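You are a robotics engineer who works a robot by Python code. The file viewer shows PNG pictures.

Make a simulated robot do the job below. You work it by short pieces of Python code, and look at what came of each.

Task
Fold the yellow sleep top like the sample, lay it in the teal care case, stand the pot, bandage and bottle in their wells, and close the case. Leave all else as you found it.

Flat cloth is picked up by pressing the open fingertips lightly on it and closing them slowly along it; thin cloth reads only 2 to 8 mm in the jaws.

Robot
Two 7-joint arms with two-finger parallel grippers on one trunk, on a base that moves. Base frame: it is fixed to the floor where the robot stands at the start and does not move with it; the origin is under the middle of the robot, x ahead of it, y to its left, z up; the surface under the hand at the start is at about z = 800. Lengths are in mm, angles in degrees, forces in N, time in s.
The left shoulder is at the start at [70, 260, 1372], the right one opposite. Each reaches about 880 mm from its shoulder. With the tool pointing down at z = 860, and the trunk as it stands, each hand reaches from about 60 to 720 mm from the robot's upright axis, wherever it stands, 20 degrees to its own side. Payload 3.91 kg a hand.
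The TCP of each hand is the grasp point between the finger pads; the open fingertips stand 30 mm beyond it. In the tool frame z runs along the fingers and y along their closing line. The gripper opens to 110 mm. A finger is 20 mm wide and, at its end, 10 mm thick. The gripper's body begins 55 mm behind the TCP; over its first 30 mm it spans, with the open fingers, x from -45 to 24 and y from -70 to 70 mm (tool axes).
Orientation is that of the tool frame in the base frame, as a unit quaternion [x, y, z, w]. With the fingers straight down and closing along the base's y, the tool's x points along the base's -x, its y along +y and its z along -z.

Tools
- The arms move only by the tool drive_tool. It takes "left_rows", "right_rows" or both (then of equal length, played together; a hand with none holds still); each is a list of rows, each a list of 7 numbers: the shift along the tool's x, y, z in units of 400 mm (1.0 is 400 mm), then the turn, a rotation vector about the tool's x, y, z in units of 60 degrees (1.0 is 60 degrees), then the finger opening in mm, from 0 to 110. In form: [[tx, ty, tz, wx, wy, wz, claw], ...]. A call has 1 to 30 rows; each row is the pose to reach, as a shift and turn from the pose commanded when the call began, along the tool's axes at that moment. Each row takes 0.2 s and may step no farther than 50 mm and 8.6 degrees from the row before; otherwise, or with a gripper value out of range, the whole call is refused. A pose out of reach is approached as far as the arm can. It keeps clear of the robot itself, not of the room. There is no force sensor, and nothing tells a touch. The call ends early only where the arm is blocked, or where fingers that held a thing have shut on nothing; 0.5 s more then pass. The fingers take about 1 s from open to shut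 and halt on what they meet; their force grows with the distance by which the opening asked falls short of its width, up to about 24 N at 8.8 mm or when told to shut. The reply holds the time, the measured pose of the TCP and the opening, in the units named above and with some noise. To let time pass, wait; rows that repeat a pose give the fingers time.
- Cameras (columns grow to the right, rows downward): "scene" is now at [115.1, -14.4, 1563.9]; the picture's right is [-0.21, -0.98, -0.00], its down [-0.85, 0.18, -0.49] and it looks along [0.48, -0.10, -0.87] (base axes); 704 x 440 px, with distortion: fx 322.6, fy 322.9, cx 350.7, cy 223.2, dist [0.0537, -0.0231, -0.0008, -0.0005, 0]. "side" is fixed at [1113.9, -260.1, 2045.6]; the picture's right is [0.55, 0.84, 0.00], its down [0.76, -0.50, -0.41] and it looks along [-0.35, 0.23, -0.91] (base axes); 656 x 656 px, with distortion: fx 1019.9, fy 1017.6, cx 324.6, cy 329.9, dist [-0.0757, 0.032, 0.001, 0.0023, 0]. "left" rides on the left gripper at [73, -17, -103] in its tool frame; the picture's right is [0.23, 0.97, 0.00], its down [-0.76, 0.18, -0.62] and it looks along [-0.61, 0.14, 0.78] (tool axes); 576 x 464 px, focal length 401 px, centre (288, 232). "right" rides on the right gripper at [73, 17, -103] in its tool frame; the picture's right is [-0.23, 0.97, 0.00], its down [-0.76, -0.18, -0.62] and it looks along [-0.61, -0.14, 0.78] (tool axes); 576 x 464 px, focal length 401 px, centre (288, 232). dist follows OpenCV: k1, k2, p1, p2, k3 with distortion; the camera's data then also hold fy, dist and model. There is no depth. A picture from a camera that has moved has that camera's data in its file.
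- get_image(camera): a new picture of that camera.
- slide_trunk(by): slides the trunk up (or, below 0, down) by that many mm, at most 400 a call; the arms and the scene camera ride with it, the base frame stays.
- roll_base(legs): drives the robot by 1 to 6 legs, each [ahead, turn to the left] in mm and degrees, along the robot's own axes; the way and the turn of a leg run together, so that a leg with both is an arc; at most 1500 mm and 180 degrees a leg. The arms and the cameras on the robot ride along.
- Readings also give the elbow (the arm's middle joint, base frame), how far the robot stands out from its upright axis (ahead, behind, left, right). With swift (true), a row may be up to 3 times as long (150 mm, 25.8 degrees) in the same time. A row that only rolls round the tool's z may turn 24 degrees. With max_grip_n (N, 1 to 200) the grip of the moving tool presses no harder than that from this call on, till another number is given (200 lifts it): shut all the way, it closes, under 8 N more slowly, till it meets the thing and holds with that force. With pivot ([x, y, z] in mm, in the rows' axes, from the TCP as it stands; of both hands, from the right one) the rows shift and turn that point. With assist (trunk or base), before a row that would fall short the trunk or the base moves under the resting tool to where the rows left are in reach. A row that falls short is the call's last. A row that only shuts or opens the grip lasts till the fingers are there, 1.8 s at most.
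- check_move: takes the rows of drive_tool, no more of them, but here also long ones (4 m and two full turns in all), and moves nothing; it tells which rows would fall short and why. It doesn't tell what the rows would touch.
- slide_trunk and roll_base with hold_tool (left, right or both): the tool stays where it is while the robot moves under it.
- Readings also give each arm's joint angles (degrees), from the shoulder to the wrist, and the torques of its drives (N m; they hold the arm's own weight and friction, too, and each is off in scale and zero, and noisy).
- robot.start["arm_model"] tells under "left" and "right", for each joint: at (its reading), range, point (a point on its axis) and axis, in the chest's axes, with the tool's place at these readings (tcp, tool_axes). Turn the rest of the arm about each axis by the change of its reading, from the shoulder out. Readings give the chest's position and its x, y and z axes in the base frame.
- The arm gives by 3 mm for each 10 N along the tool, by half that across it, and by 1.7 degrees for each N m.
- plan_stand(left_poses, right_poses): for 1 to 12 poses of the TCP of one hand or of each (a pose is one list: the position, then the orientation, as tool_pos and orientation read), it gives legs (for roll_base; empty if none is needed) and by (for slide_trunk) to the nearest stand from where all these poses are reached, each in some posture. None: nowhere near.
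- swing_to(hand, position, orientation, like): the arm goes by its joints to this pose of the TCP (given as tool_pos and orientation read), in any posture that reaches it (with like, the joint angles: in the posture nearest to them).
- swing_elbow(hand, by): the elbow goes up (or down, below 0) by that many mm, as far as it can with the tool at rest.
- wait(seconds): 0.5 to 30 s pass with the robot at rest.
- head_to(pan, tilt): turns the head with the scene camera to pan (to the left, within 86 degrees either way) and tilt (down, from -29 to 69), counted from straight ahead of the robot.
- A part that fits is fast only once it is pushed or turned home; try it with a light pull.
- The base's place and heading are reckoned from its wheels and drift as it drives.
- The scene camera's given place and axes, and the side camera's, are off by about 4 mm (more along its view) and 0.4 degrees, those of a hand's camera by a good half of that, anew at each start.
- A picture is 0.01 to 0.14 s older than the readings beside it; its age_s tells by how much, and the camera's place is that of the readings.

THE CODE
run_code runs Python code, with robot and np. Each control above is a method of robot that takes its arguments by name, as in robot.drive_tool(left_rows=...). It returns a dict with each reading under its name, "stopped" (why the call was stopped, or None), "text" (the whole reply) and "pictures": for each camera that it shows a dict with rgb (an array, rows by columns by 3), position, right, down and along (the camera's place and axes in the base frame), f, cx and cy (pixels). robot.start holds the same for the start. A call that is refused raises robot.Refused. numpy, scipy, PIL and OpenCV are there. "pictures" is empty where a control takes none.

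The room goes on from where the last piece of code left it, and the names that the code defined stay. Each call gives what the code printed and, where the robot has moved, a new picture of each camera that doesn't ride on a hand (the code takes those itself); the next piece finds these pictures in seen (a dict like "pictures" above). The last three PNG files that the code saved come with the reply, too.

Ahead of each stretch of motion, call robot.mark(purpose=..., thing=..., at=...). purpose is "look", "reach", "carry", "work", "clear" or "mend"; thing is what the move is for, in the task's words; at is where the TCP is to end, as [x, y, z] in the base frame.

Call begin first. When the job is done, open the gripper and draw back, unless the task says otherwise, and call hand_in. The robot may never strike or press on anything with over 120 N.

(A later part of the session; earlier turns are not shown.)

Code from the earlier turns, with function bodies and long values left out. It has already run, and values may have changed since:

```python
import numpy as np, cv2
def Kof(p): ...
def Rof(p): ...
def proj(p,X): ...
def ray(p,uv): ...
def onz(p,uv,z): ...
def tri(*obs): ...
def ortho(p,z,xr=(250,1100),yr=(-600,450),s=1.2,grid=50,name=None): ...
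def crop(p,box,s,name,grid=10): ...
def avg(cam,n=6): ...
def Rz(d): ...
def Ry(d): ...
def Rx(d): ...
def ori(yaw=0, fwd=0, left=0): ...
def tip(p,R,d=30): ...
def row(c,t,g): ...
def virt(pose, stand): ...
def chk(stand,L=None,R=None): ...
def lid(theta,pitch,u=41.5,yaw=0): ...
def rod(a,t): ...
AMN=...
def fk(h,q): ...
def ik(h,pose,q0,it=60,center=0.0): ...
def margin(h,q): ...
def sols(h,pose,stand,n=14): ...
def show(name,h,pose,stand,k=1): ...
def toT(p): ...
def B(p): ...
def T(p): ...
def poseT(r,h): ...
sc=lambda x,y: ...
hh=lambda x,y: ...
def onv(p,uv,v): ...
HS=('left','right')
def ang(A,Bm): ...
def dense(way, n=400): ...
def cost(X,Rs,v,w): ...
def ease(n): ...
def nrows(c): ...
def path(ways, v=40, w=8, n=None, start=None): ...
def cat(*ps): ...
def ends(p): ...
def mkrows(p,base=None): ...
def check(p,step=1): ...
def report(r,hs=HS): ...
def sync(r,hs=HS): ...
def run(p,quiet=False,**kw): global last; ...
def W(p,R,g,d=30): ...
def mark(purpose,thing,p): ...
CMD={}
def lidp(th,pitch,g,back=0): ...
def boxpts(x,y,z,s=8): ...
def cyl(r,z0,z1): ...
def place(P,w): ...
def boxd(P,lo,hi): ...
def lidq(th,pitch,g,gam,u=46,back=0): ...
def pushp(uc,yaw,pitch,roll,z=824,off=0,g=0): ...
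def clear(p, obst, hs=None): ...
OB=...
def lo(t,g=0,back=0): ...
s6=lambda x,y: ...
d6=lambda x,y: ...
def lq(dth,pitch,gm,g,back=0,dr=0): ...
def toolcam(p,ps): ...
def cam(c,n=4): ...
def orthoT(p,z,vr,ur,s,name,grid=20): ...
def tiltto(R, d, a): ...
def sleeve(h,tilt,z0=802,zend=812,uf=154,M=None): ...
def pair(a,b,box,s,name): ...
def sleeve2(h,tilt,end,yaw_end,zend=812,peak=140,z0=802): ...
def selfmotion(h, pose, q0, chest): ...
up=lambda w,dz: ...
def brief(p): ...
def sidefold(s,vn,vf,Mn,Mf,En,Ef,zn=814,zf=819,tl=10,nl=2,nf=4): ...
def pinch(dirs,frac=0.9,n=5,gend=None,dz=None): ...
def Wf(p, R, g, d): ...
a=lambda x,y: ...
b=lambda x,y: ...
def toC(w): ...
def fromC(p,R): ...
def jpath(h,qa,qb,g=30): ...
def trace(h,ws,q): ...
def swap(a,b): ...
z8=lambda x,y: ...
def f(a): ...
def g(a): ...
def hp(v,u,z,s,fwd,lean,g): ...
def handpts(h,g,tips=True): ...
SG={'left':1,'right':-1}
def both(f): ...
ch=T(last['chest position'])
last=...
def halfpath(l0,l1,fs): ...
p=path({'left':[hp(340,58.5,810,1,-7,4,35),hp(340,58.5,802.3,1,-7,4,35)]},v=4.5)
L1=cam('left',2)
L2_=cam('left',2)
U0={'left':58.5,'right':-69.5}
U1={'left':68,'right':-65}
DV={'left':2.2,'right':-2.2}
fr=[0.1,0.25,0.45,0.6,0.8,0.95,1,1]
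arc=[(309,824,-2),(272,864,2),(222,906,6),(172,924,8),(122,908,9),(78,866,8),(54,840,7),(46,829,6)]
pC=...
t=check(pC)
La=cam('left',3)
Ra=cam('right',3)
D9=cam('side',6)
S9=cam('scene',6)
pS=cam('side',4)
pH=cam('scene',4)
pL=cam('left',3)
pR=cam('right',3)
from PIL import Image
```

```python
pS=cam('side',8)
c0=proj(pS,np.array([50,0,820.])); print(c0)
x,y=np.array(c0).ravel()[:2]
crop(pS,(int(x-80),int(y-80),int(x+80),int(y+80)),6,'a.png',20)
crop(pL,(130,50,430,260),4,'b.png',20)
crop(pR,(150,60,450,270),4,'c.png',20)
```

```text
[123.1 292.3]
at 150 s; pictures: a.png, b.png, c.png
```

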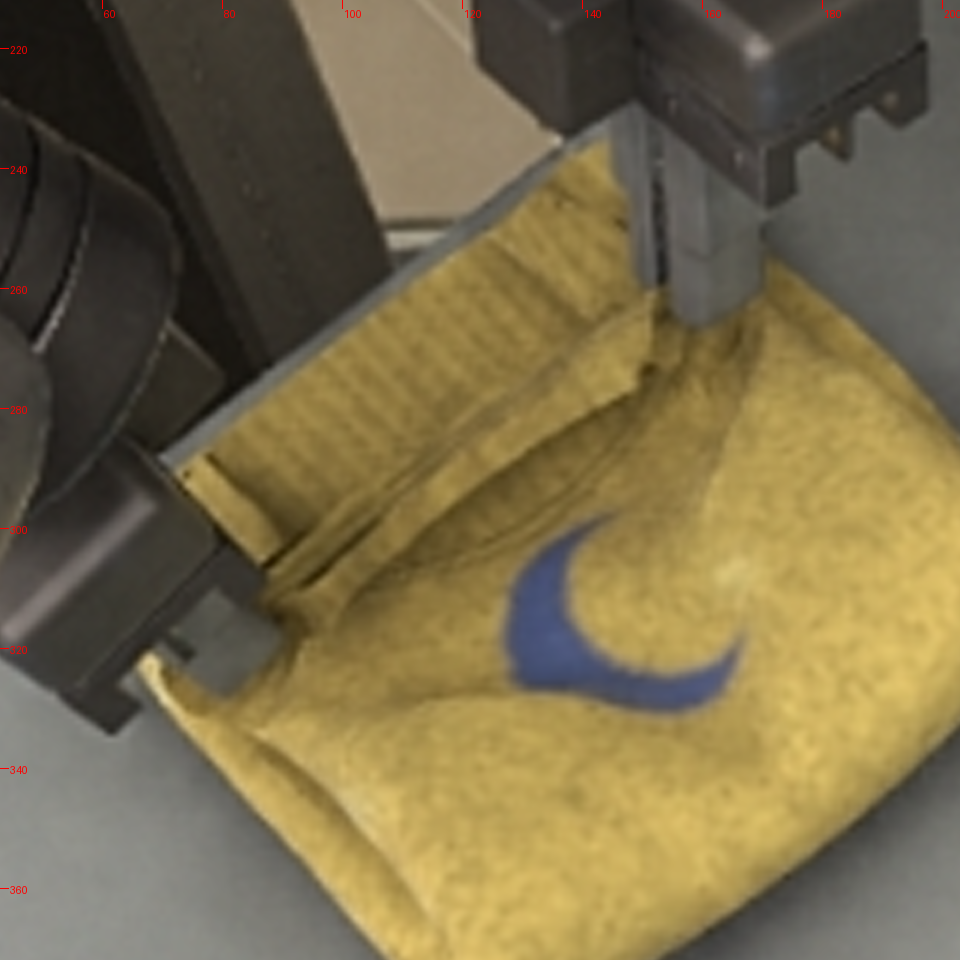

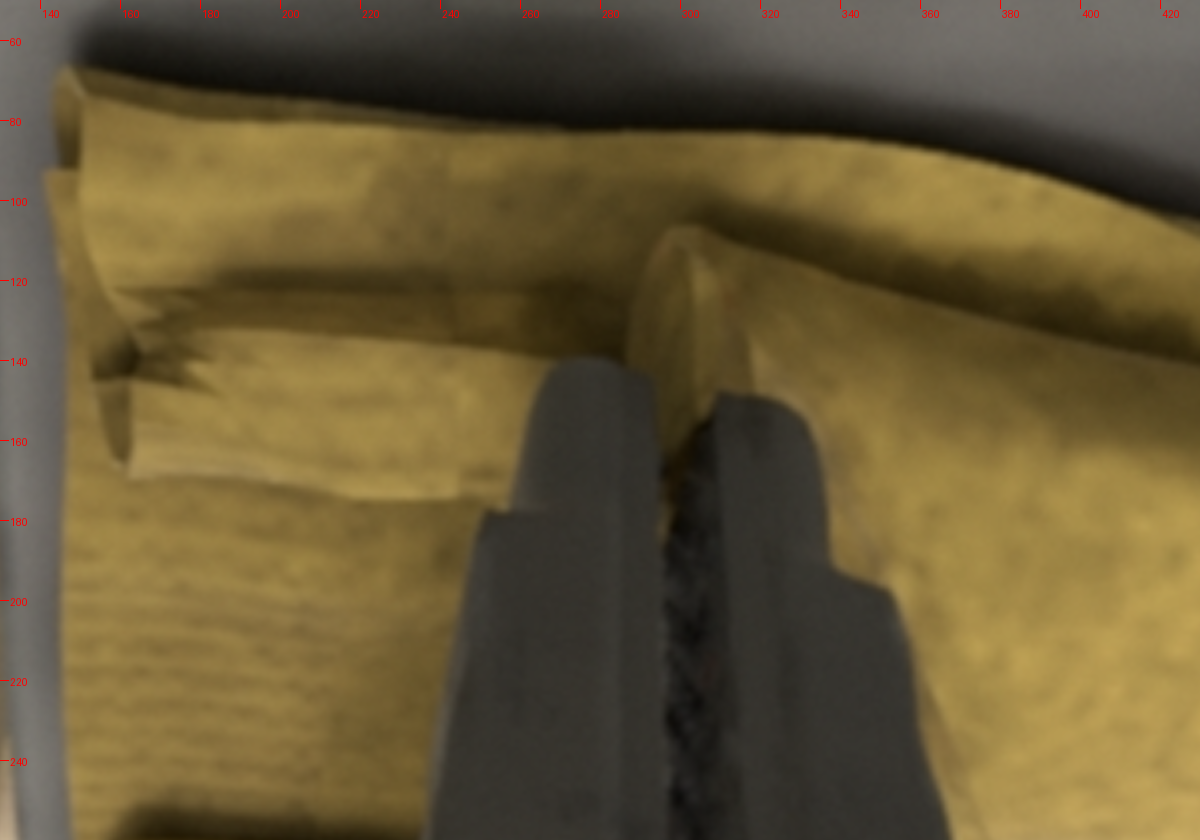

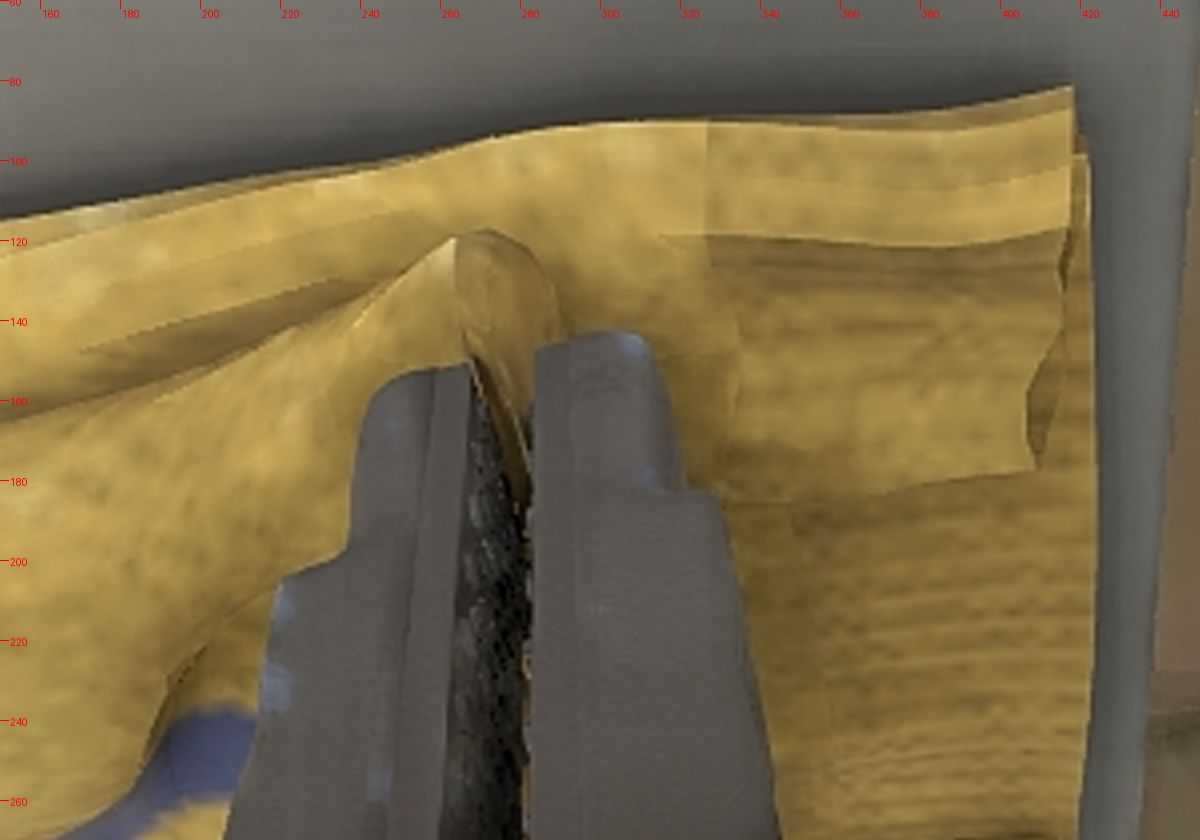

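```python
def tip(h,c=None):
    c=c or CMD[h]; return c[0]+c[1][:,2]*30
for h in HS: print(h,np.round(tip(h),1))
UU={'left':67.4,'right':-64.9}
V0={'left':48.5+1.8,'right':43.8+1.9}
def rel(h,s,u):
    out=[]
    for g,f,dv in [(14,3,0),(26,-2,-1),(36,-7,-2)]:
        out.append(Wf((V0[h]+dv,u,828.5),ori(-90*s,f,-s*13),g,(-1,0,0)))
    return out
wp=both(rel)
p={h:wp[h] for h in HS}
brief(p); clear(p,OB)
for h in HS: print(h,[np.round(tip(h,w),1) for w in p[h]])
```

```text
left [ 48.2  68.  829. ]
right [ 43.8 -65.  829. ]
Traceback (most recent call last):
  File "code76", line 12, in <module>
    wp=both(rel)
  File "code64", line 10, in both
    def both(f): return {h:f(h,SG[h],UU[h]) for h in HS}
                           ~^^^^^^^^^^^^^^^
  File "code76", line 10, in rel
    out.append(Wf((V0[h]+dv,u,828.5),ori(-90*s,f,-s*13),g,(-1,0,0)))
               ~~^^^^^^^^^^^^^^^^^^^^^^^^^^^^^^^^^^^^^^^^^^^^^^^^^^
  File "code42", line 4, in Wf
    return W(np.array(p,float)+y*g/2,R,g)
TypeError: tip() takes from 1 to 2 positional arguments but 3 were given
at 150 s; pictures: none, as the robot has not moved
```

```python
def ftip(h,c=None):
    c=c or CMD[h]; return c[0]+c[1][:,2]*30
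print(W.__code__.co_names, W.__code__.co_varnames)
def tip(p,R,d=30): return np.array(p,float)-R[:,2]*d
print(W((48.2,68,829),ori(-90,6,-13),0)[0], CMD['left'][0])
wp=both(rel)
p={h:wp[h] for h in HS}
brief(p); clear(p,OB)
for h in HS: print(h,[np.round(ftip(h,w),1) for w in p[h]])
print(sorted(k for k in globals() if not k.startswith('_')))
```

```text
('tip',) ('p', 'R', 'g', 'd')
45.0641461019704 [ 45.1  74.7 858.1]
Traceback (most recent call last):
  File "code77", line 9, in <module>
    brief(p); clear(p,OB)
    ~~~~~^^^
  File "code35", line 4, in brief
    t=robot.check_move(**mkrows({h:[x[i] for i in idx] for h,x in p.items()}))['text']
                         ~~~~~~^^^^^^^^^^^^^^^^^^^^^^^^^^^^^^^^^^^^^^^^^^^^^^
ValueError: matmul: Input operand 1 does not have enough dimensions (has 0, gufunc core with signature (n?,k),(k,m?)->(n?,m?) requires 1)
at 150 s; pictures: none, as the robot has not moved
```

```python
def tip(p,R,d=30): return (np.array(p,float)-R[:,2]*d, R)
w_=W((48.2,68,829),ori(-90,6,-13),0); print(len(w_), w_[0], np.abs(w_[1]-CMD['left'][1]).max(), w_[2])
wp=both(rel)
p={h:wp[h] for h in HS}
brief(p); clear(p,OB)
for h in HS: print(h,[np.round(ftip(h,w),1) for w in p[h]])
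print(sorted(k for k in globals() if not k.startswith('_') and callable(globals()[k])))
print(OB)
```

```text
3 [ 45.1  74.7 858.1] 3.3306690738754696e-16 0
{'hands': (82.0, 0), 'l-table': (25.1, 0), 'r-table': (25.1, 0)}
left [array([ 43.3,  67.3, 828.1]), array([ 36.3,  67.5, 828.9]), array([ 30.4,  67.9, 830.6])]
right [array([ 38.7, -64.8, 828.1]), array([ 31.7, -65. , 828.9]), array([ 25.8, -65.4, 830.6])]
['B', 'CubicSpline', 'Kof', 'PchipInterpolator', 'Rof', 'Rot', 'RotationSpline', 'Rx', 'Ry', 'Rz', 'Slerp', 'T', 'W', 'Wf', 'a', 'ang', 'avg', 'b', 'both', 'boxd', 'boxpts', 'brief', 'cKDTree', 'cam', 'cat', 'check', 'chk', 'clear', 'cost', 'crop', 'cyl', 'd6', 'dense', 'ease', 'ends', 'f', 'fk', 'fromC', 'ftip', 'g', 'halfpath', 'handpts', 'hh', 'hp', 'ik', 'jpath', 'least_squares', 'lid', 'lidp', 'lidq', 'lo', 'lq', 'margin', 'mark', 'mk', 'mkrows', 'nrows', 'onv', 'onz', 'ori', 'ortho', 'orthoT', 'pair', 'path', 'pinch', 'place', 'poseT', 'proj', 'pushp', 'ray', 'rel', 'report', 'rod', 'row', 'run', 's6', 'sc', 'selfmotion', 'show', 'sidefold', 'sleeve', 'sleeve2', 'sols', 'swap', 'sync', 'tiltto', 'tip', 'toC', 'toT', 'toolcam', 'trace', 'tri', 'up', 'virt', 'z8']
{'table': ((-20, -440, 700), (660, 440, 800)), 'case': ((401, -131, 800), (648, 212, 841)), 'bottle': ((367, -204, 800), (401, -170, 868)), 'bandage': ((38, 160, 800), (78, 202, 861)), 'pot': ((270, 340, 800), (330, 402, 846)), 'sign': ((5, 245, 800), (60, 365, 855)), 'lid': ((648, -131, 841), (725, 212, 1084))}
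at 150 s; pictures: scene, side
```

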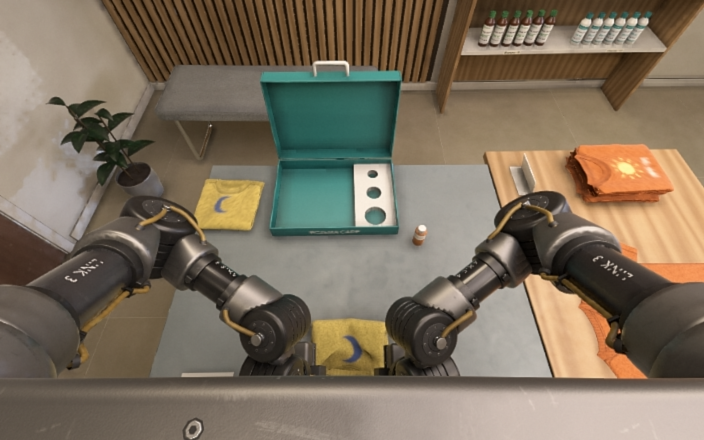

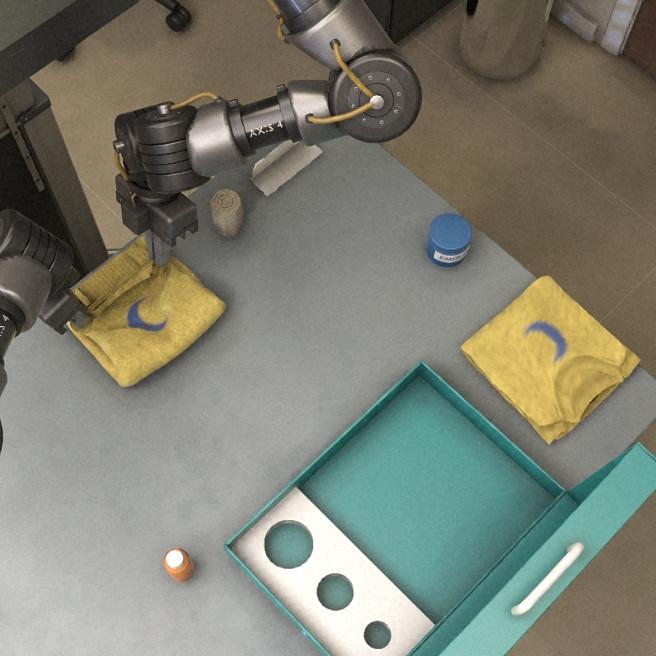

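```python
mark('work','yellow sleep top',(30,0,858))
r=run(p)
pS=cam('side',6); pL=cam('left',3); pR=cam('right',3)
crop(pS,(43,212,203,372),6,'a.png',20)
crop(pL,(130,50,430,260),4,'b.png',20)
crop(pR,(150,60,450,270),4,'c.png',20)
```

```text
left: tcp [ 33.9  74.4 860. ] tip [ 30.1  67.7 831. ] err [-0.2 -0.2  0.3] ang 0.3 gap 35.9 q [  55.   16. -118.  122.  -57.  -44.   95.] el [ 211.  330. 1149.] tq [10.91, -0.71, 3.77, 3.97, 0.5, 0.09, 0.09]
right: tcp [ 29.7 -71.6 860.1] tip [ 26.1 -64.8 831.1] err [0.3 0.5 0.4] ang 0.2 gap 35.6 q [  56.   13. -119.  122.  -57.  -44.   96.] el [ 211. -324. 1150.] tq [14.56, -1.45, 4.49, 4.86, 0.44, 0.17, -0.09]
t 150.6 stopped None chest [-158.1   -2.2 1372.3]
at 151 s; pictures: scene, side, a.png, b.png, c.png
```

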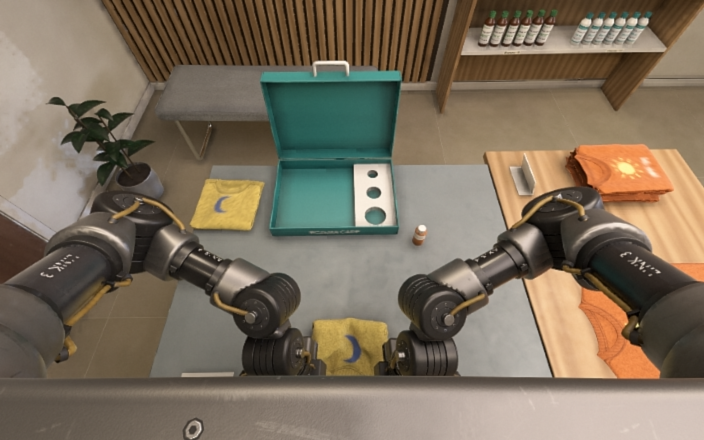

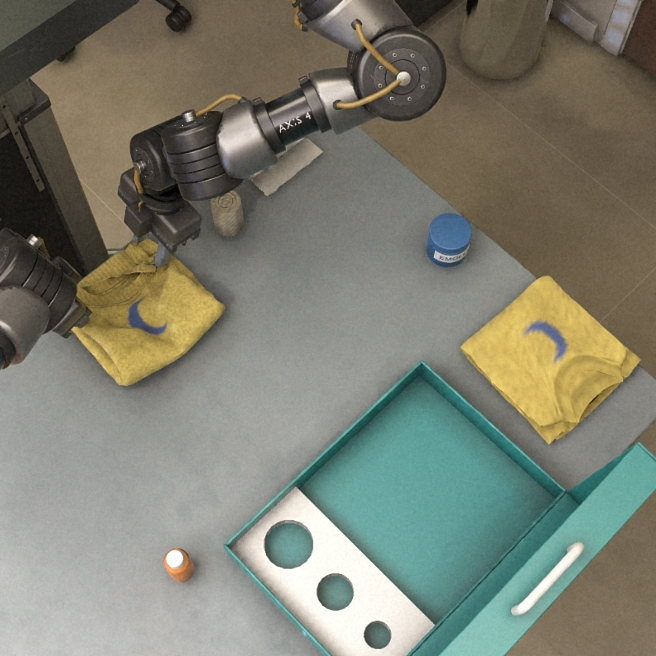

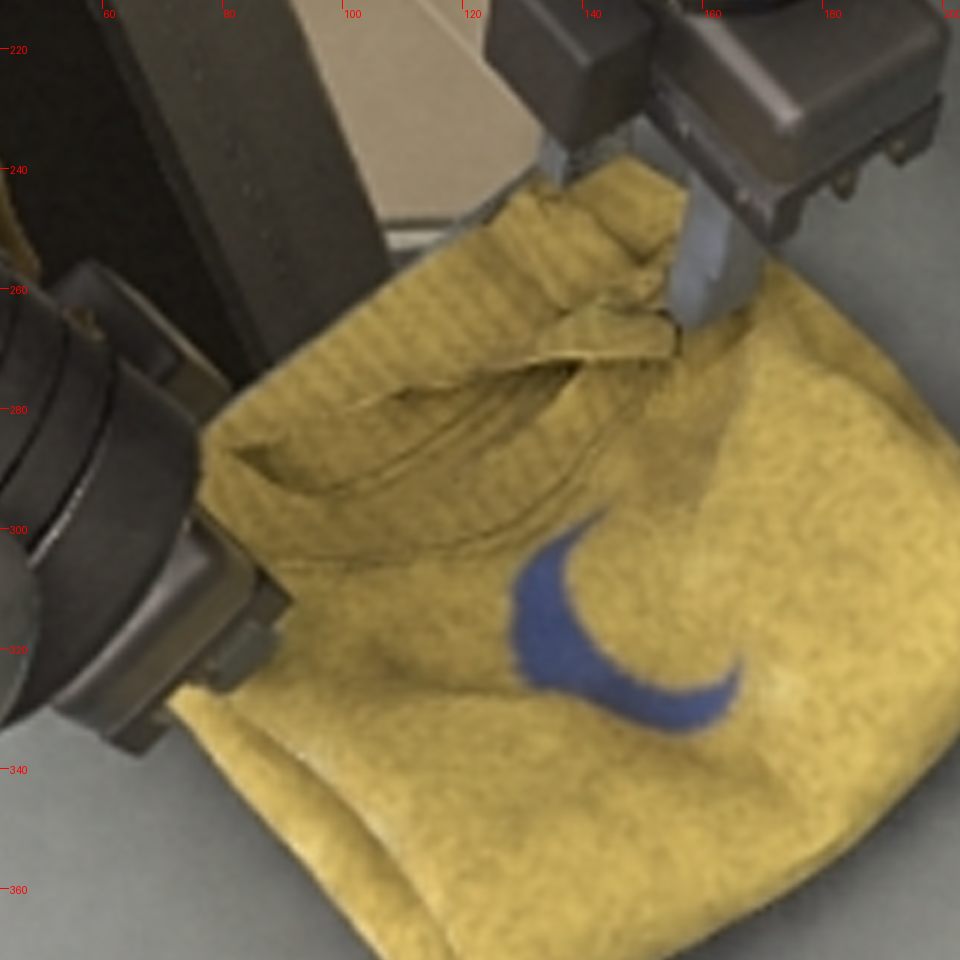

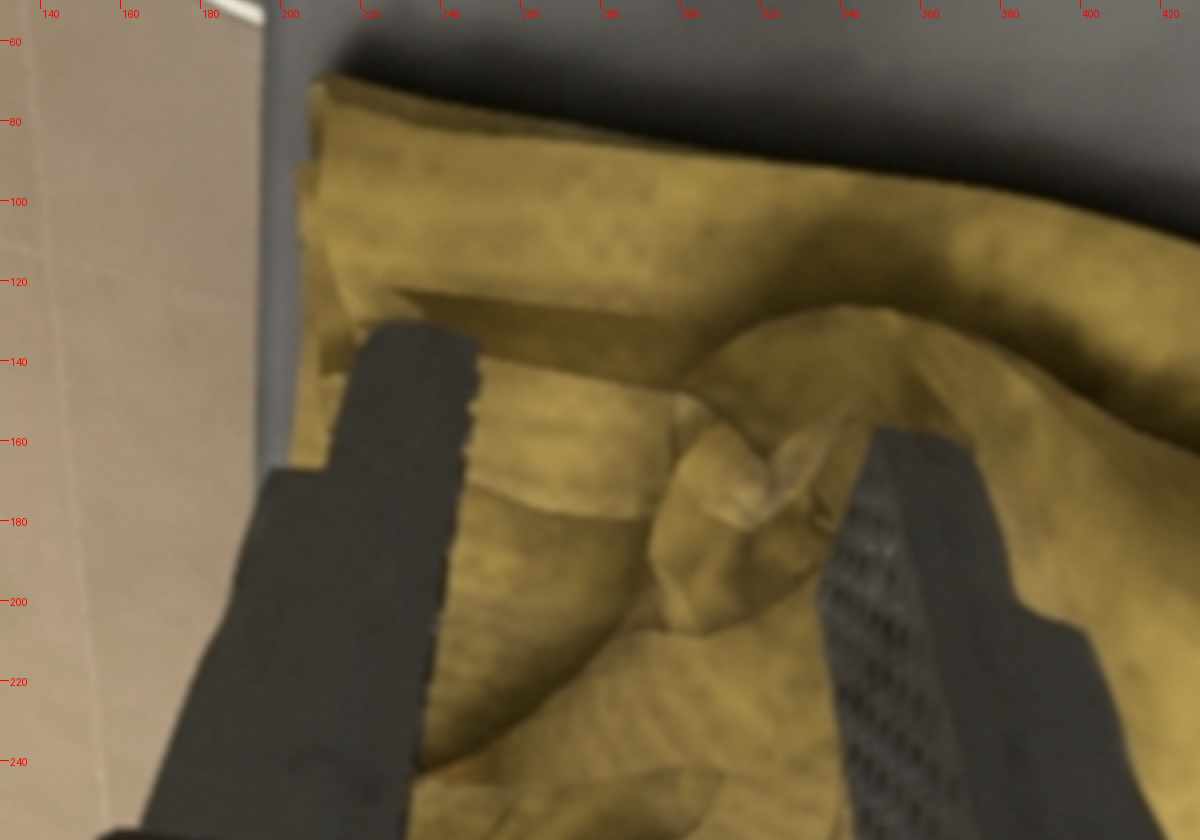

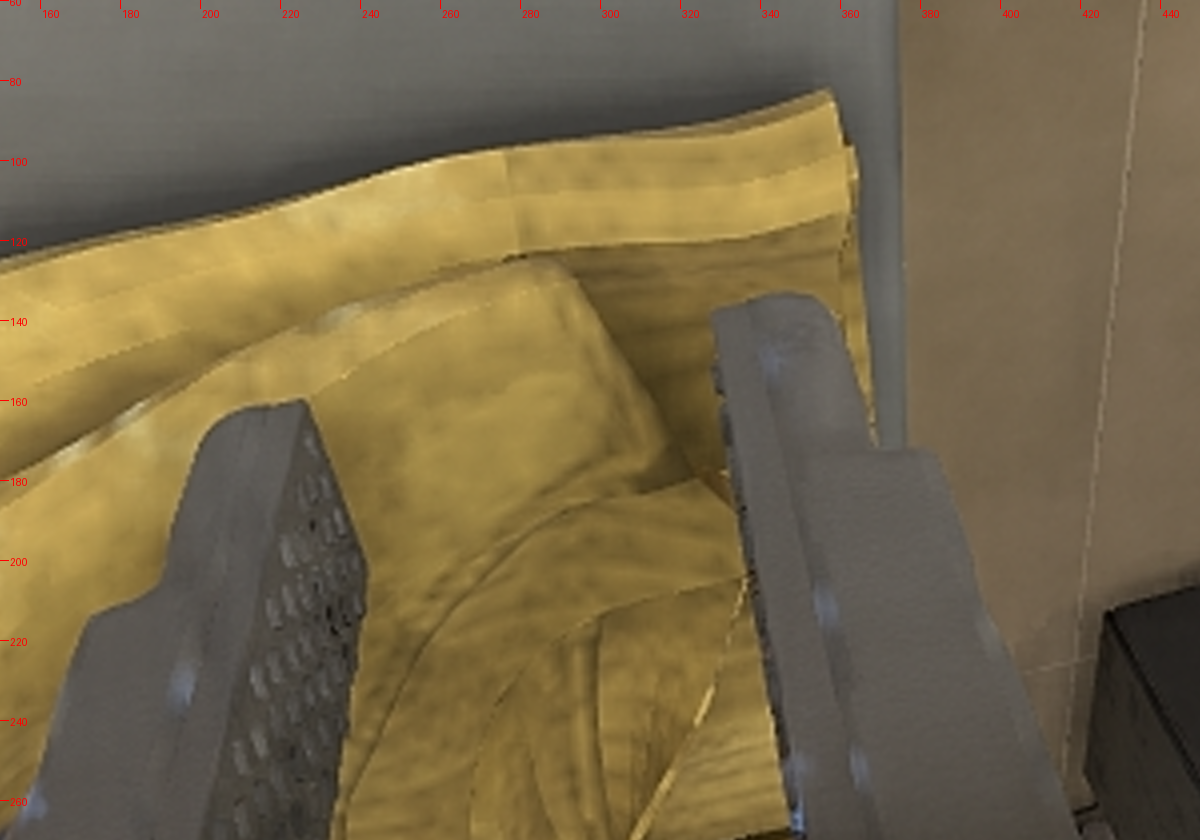

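```python
print({h:(np.round(ftip(h),1),CMD[h][2]) for h in HS})
pS=cam('side',6); pL=cam('left',3); pR=cam('right',3)
pair(pL,pR,(100,40,500,340),2.2,'b.png')
orthoT(pS,818,(-40,200),(-130,130),3.6,'a.png')
# collar tip (left) seen from side and left cameras
for a_,b_ in [((155,266),(325,243)),((156,271),(318,262)),((145,263),(300,208)),((148,263),(300,243))]:
    print(a_,b_,tri((pS,a_),(pL,b_)))
```

```text
{'left': (array([ 30.4,  67.9, 830.6]), 36), 'right': (array([ 25.8, -65.4, 830.6]), 36)}
(155, 266) (325, 243) (array([ 54.6,  49.3, 843.3]), array([6.4, 6.4]))
(156, 271) (318, 262) (array([ 58. ,  43.6, 846. ]), array([10.9, 10.9]))
(145, 263) (300, 208) (array([ 38.6,  47.2, 829.5]), array([2.3, 2.3]))
(148, 263) (300, 243) (array([ 45. ,  45.8, 843.9]), array([6.1, 6.1]))
at 151 s; pictures: b.png, a.png
```

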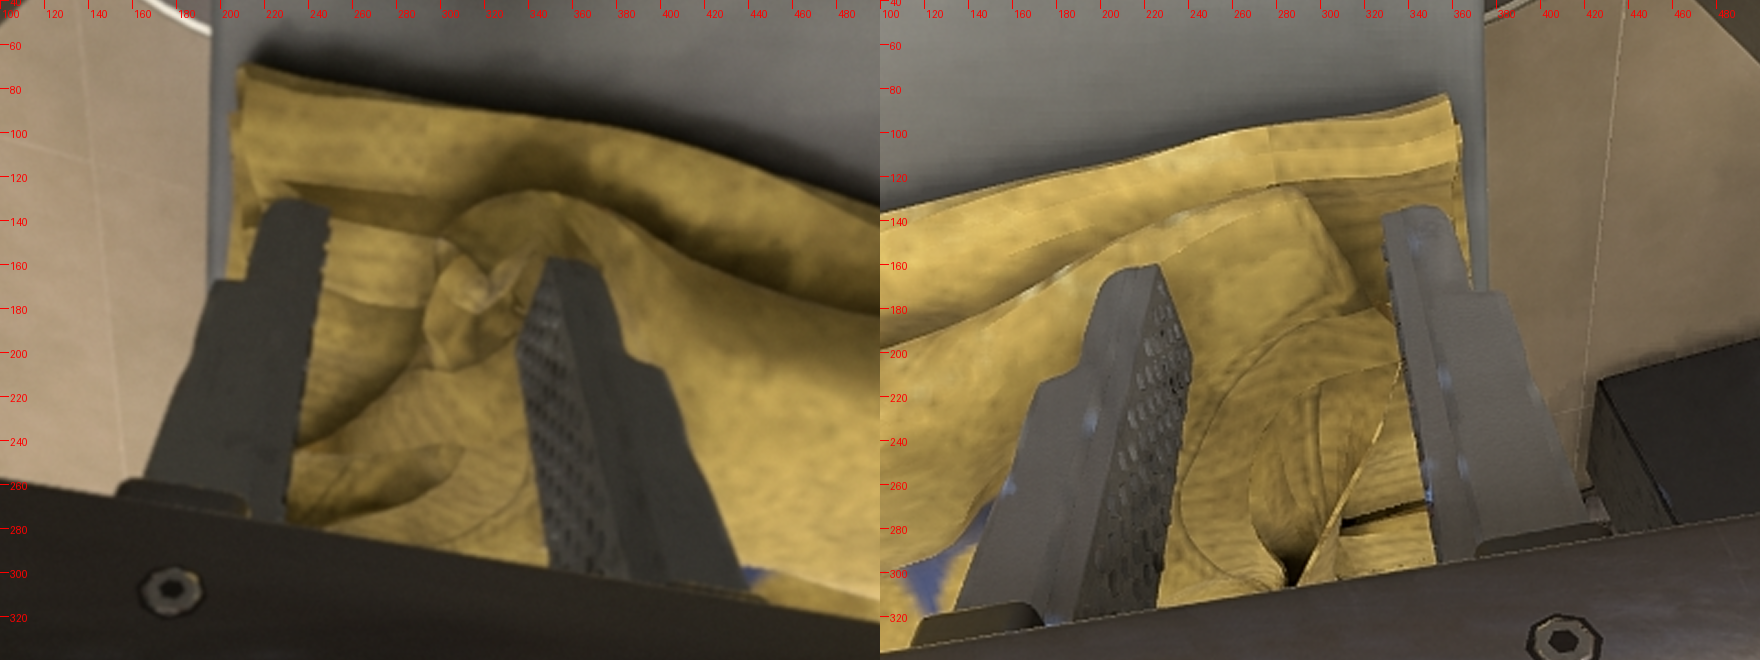

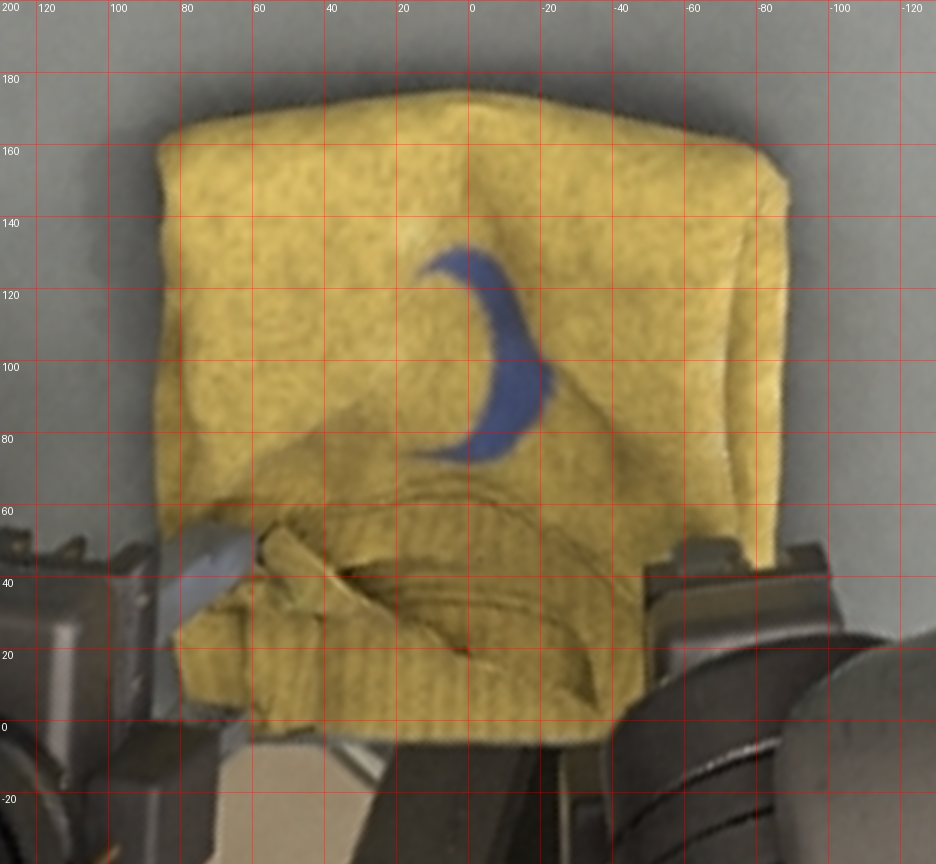

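```python
h='left'; s=1
wp={'left':[Wf((38,64,826.5),ori(-90,-9,-13),36,(-1,0,0)),Wf((27,59,825),ori(-90,-10,-13),36,(-1,0,0))]}
p=path(wp,v=7,w=3)
print(len(p['left'])); brief(p); clear(p,OB)
mark('work','yellow sleep top',p['left'][-1][0])
r=run(p)
pS=cam('side',6); pL=cam('left',3); pR=cam('right',3)
pair(pL,pR,(100,40,500,340),2.2,'b.png')
orthoT(pS,818,(-40,200),(-130,130),3.6,'a.png')
```

```text
5
{'hands': (75.0, 4), 'l-table': (21.2, 4)}
left: tcp [ 14.   65.9 856.8] tip [  8.8  59.3 828. ] err [-0.5 -0.4 -0. ] ang 0.1 gap 35.9 q [  54.   14. -118.  122.  -58.  -42.   96.] el [ 206.  320. 1139.] tq [10.74, -1.94, 3.43, 4.57, 0.33, 0.05, 0.2]
t 152.0 stopped None chest [-158.3   -2.5 1372.3]
at 152 s; pictures: scene, side, b.png, a.png
```

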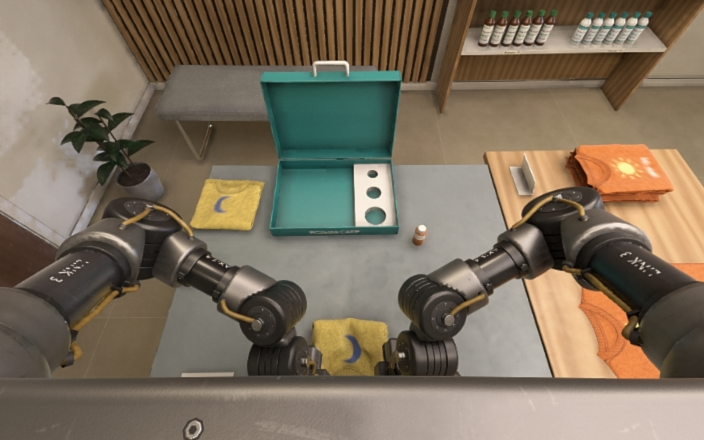

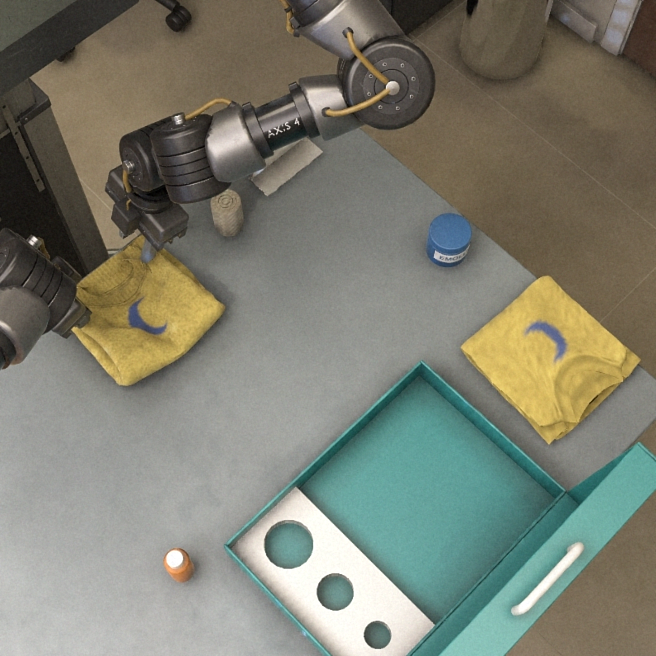

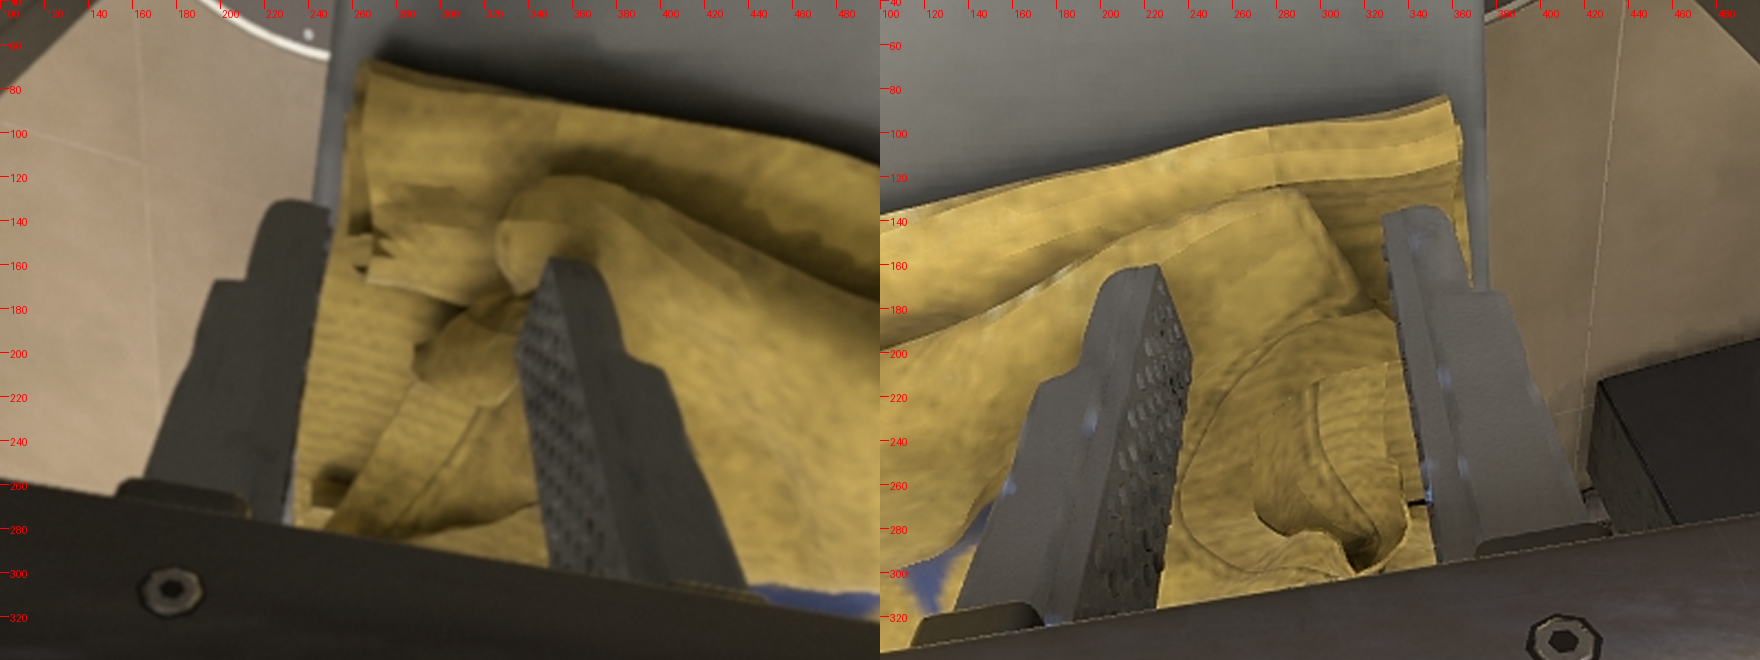

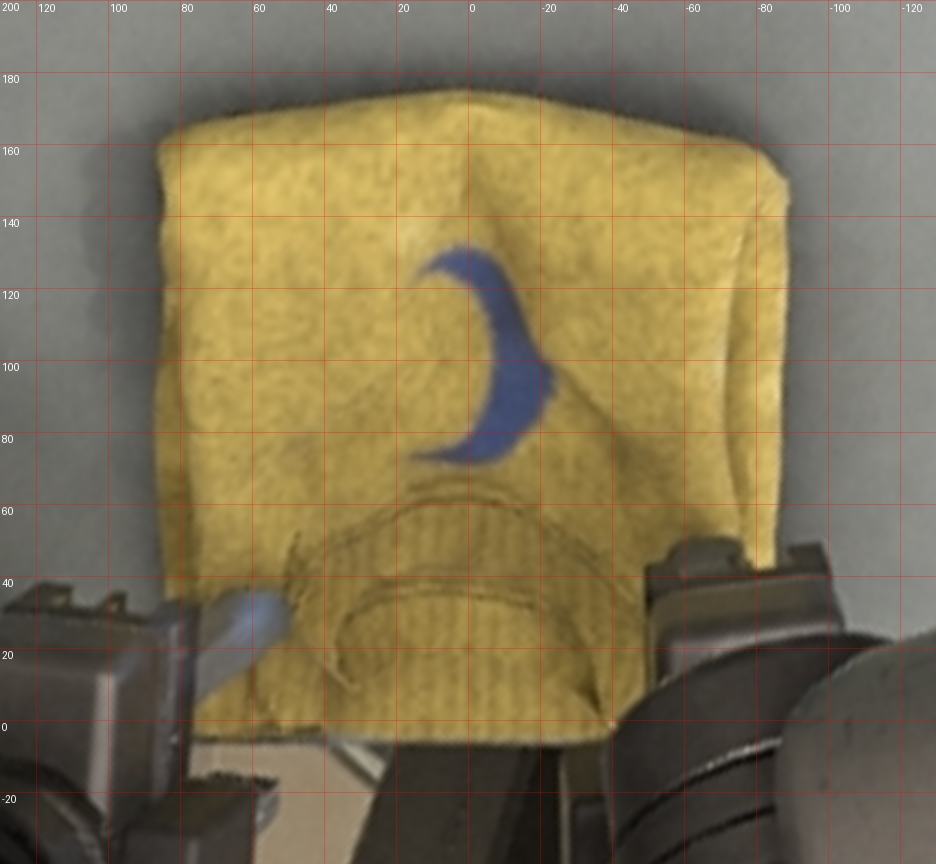

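```python
wp={'left':[Wf((15,58,824),ori(-90,-10,-13),36,(-1,0,0)),Wf((2,58,823.5),ori(-90,-10,-13),36,(-1,0,0))]}
p=path(wp,v=8,w=3)
print(len(p['left'])); brief(p); clear(p,OB)
mark('work','yellow sleep top',p['left'][-1][0])
r=run(p)
pS=cam('side',6); pL=cam('left',3); pR=cam('right',3)
pair(pL,pR,(100,40,576,340),1.9,'b.png')
orthoT(pS,818,(-40,200),(-130,130),3.6,'a.png')
```

```text
5
{'hands': (74.0, 0), 'l-table': (19.7, 4)}
left: tcp [-10.7  65.4 855.1] tip [-15.9  58.8 826.3] err [-0.2  0.1 -0.2] ang 0.1 gap 35.9 q [  51.   12. -119.  123.  -59.  -46.   99.] el [ 198.  310. 1126.] tq [9.74, -2.32, 3.91, 4.53, 0.38, 0.16, 0.21]
t 153.4 stopped None chest [-158.3   -2.5 1372.3]
at 153 s; pictures: scene, side, b.png, a.png
```

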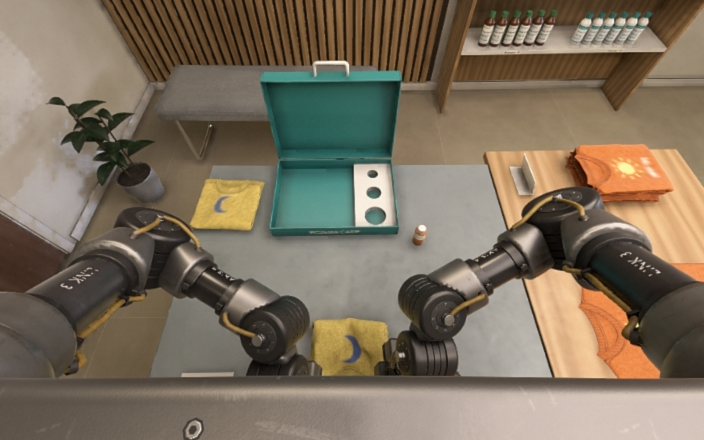

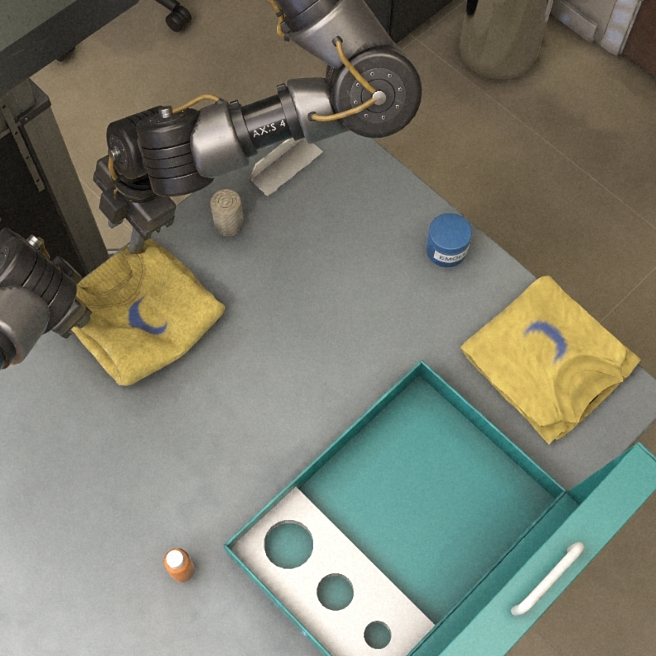

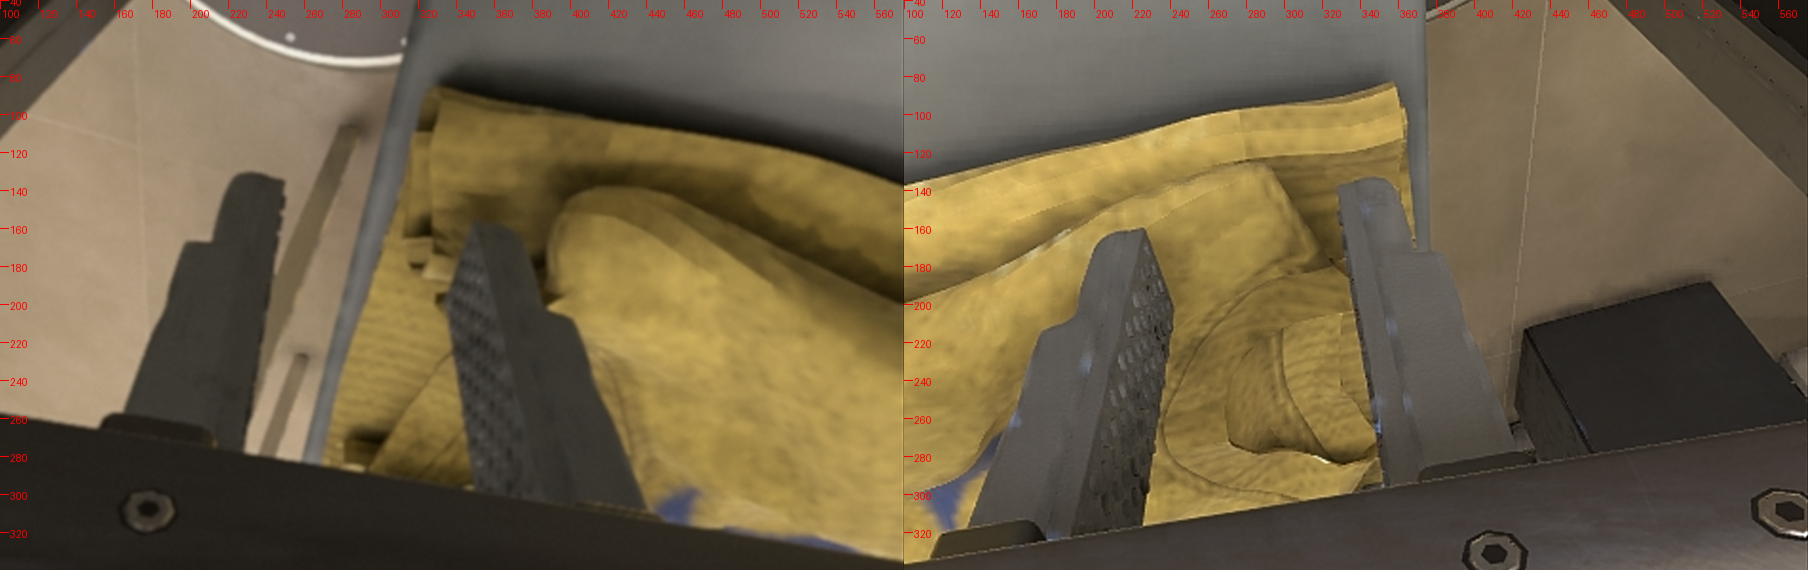

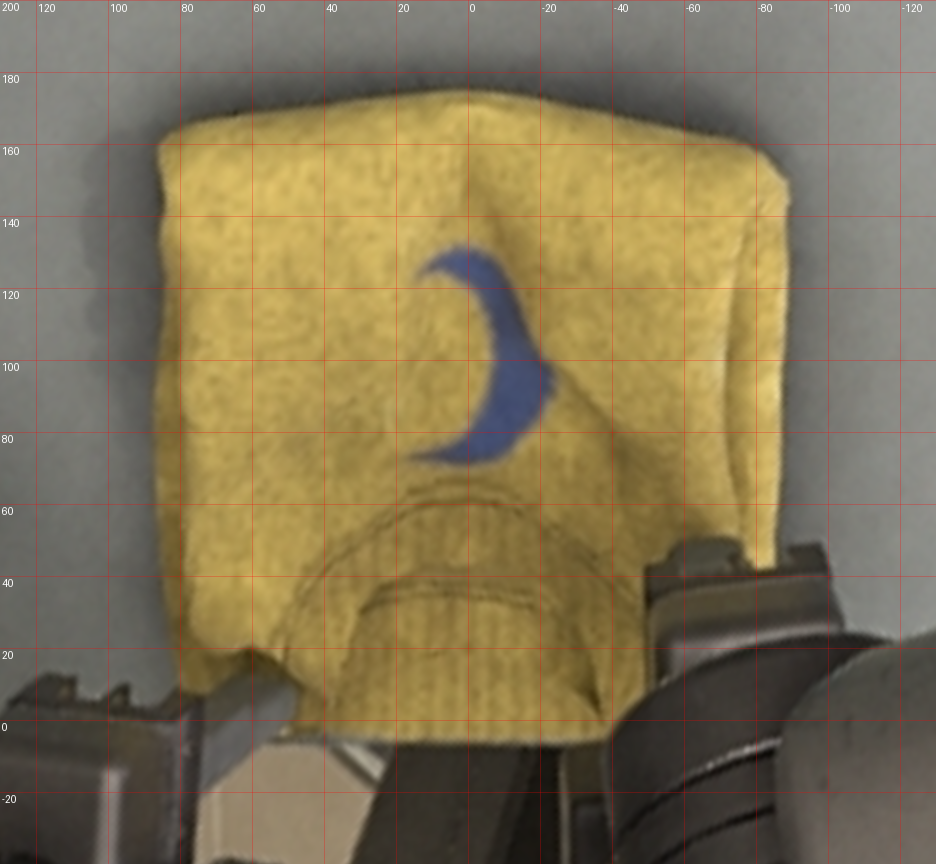

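```python
import re
def qnow(h,r=None):
    r=r or last
    return np.array(r[h+'_joint angles'],float) if h+'_joint angles' in r else None
print([k for k in last.keys()])
print(ch, AMN['left']['rg'].T)
def tr(h,ws,q,chest,hd=-0.4,every=1):
    out=[]
    for i,w in enumerate(ws):
        P=(Rz(-hd)@(w[0]-chest),Rz(-hd)@w[1])
        q,e,a_,J=ik(h,P,q)
        if i%every==0 or i==len(ws)-1: print(h[0],i,np.round(ftip(h,w)),q.round(),'err',round(float(e),1),round(float(a_),1),'el',(J[3]+chest).round())
    return q
```

```text
['stopped', 'text', 'time', 'left_tool_pos', 'left_orientation', 'left_finger_gap', 'left_joint angles', 'left_joint torques', 'left_elbow', 'right_tool_pos', 'right_orientation', 'right_finger_gap', 'right_joint angles', 'right_joint torques', 'right_elbow', "left joints allow a turn about the tool's z of", 'trunk travel left (down, up)', 'robot x, y, heading', 'stands out', 'chest position', 'chest axes', 'head pan, tilt', 'pictures']
[-158.4   -1.9 1371.6] [[ -66.  -23. -147.    2.  -84. -115. -172.]
 [ 170.  147.  147.  144.   84.  115.  172.]]
at 153 s; pictures: none, as the robot has not moved
```

```python
C2=np.array([-158.3+130,-2.5-0.9,1372.3])
def carry(h,s,du=0):
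    u0=s*58; u1=97+s*58
    return [hp(153,u0,870,s,-10,12,52),hp(153,u0,808,s,-12,12,52),hp(132,u0,812,s,-12,12,8),hp(170,u0+10,880,s,-8,12,8),hp(260,u0+70,905,s,-3,11,8),hp(350,u1,915,s,0,10,8),hp(450,u1,905,s,4,10,8),hp(530,u1,870,s,10,10,8),hp(585,u1,818,s,14,10,8),hp(603,u1,820,s,18,10,44)]
for h in HS:
    s=SG[h]; ws=carry(h,s)
    p0=path({h:ws},start={h:ws[0]})[h] if False else None
    q=qnow(h)
    q=tr(h,ws,q,C2)
# lid model: rim plane and box
def lid_clear(P,ang=96):
    a_=np.radians(ang); H=np.array([648.5,0,841.])
    e1=np.array([-np.cos(a_),0,np.sin(a_)]); e2=np.array([np.sin(a_),0,np.cos(a_)])  # along lid, out of lid top
    Q=np.c_[(P-H)@e1,P[:,1],(P-H)@e2]
    bx={'top':((0,-131,39),(246,211,42)),'wl':((0,208,0),(246,211,42)),'wr':((0,-131,0),(246,-128,42)),'wf':((243,-131,0),(246,211,42)),'wb':((0,-131,0),(3,211,42))}
    return {k:round(float(boxd(Q,lo,hi)),1) for k,(lo,hi) in bx.items()}
for h in HS:
    for w in carry(h,SG[h])[-3:]:
        print(h,lid_clear(place(handpts(h,w[2]),w)))
```

```text
l 0 [153.  58. 870.] [  60.   11. -116.  128.  -65.  -38.  108.] err 0.0 0.0 el [ 360.  302. 1171.]
l 1 [153.  58. 808.] [  52.   15. -115.  115.  -56.  -37.   89.] err 0.0 0.0 el [ 328.  329. 1134.]
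l 2 [132.  58. 812.] [  51.   14. -116.  118.  -58.  -40.   92.] err 0.0 0.0 el [ 323.  323. 1126.]
l 3 [170.  68. 880.] [  61.   13. -114.  130.  -68.  -39.  109.] err 0.0 0.0 el [ 364.  315. 1180.]
l 4 [260. 128. 905.] [  69.   27. -110.  130.  -65.  -32.   96.] err 0.0 0.0 el [ 366.  402. 1238.]
l 5 [350. 155. 915.] [  74.   32. -107.  120.  -63.  -23.   82.] err 0.0 0.0 el [ 361.  435. 1271.]
l 6 [450. 155. 905.] [  75.   30. -105.  102.  -59.  -17.   68.] err 0.2 0.0 el [ 370.  422. 1276.]
l 7 [530. 155. 870.] [  72.   26. -105.   84.  -51.  -17.   55.] err 0.1 0.0 el [ 375.  396. 1257.]
l 8 [585. 155. 818.] [  67.   20. -107.   65.  -42.  -12.   44.] err 0.0 0.0 el [ 376.  356. 1223.]
l 9 [603. 155. 820.] [  67.   20. -107.   64.  -39.  -15.   43.] err 0.0 0.0 el [ 376.  356. 1221.]
r 0 [153. -58. 870.] [  61.    9. -117.  127.  -64.  -37.  109.] err 0.2 0.0 el [ 365. -295. 1177.]
r 1 [153. -58. 808.] [  54.   13. -117.  115.  -55.  -36.   90.] err 0.0 0.0 el [ 335. -322. 1138.]
r 2 [132. -58. 812.] [  52.   12. -118.  117.  -57.  -39.   93.] err 0.0 0.0 el [ 330. -315. 1131.]
r 3 [170. -48. 880.] [  62.    8. -115.  127.  -67.  -37.  111.] err 0.0 0.0 el [ 371. -286. 1185.]
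r 4 [260.  12. 905.] [  70.    1. -109.  115.  -69.  -27.  109.] err 0.0 0.0 el [ 394. -242. 1234.]
r 5 [350.  39. 915.] [  74.   -0. -106.  100.  -67.  -20.   97.] err 0.1 0.0 el [ 403. -231. 1262.]
r 6 [450.  39. 905.] [  76.   -1. -106.   82.  -62.  -15.   80.] err 0.0 0.0 el [ 406. -230. 1270.]
r 7 [530.  39. 870.] [  73.   -4. -109.   63.  -53.  -12.   67.] err 0.0 0.0 el [ 398. -206. 1254.]
r 8 [585.  39. 818.] [  67.  -13. -115.   35.  -44.   -4.   54.] err 0.1 0.0 el [ 369. -152. 1217.]
r 9 [603.  39. 820.] [  66.  -13. -116.   34.  -41.   -6.   54.] err 0.0 0.0 el [ 368. -150. 1215.]
left {'top': 115.4, 'wl': 77.3, 'wr': 284.9, 'wf': 117.0, 'wb': 109.3}
left {'top': 62.4, 'wl': 25.9, 'wr': 264.7, 'wf': 95.3, 'wb': 48.0}
left {'top': 52.1, 'wl': 16.8, 'wr': 261.5, 'wf': 93.8, 'wb': 15.7}
right {'top': 115.4, 'wl': 178.6, 'wr': 147.1, 'wf': 117.0, 'wb': 109.3}
right {'top': 62.4, 'wl': 158.8, 'wr': 112.8, 'wf': 95.3, 'wb': 48.0}
right {'top': 52.1, 'wl': 153.4, 'wr': 104.4, 'wf': 93.8, 'wb': 15.7}
at 153 s; pictures: none, as the robot has not moved
```

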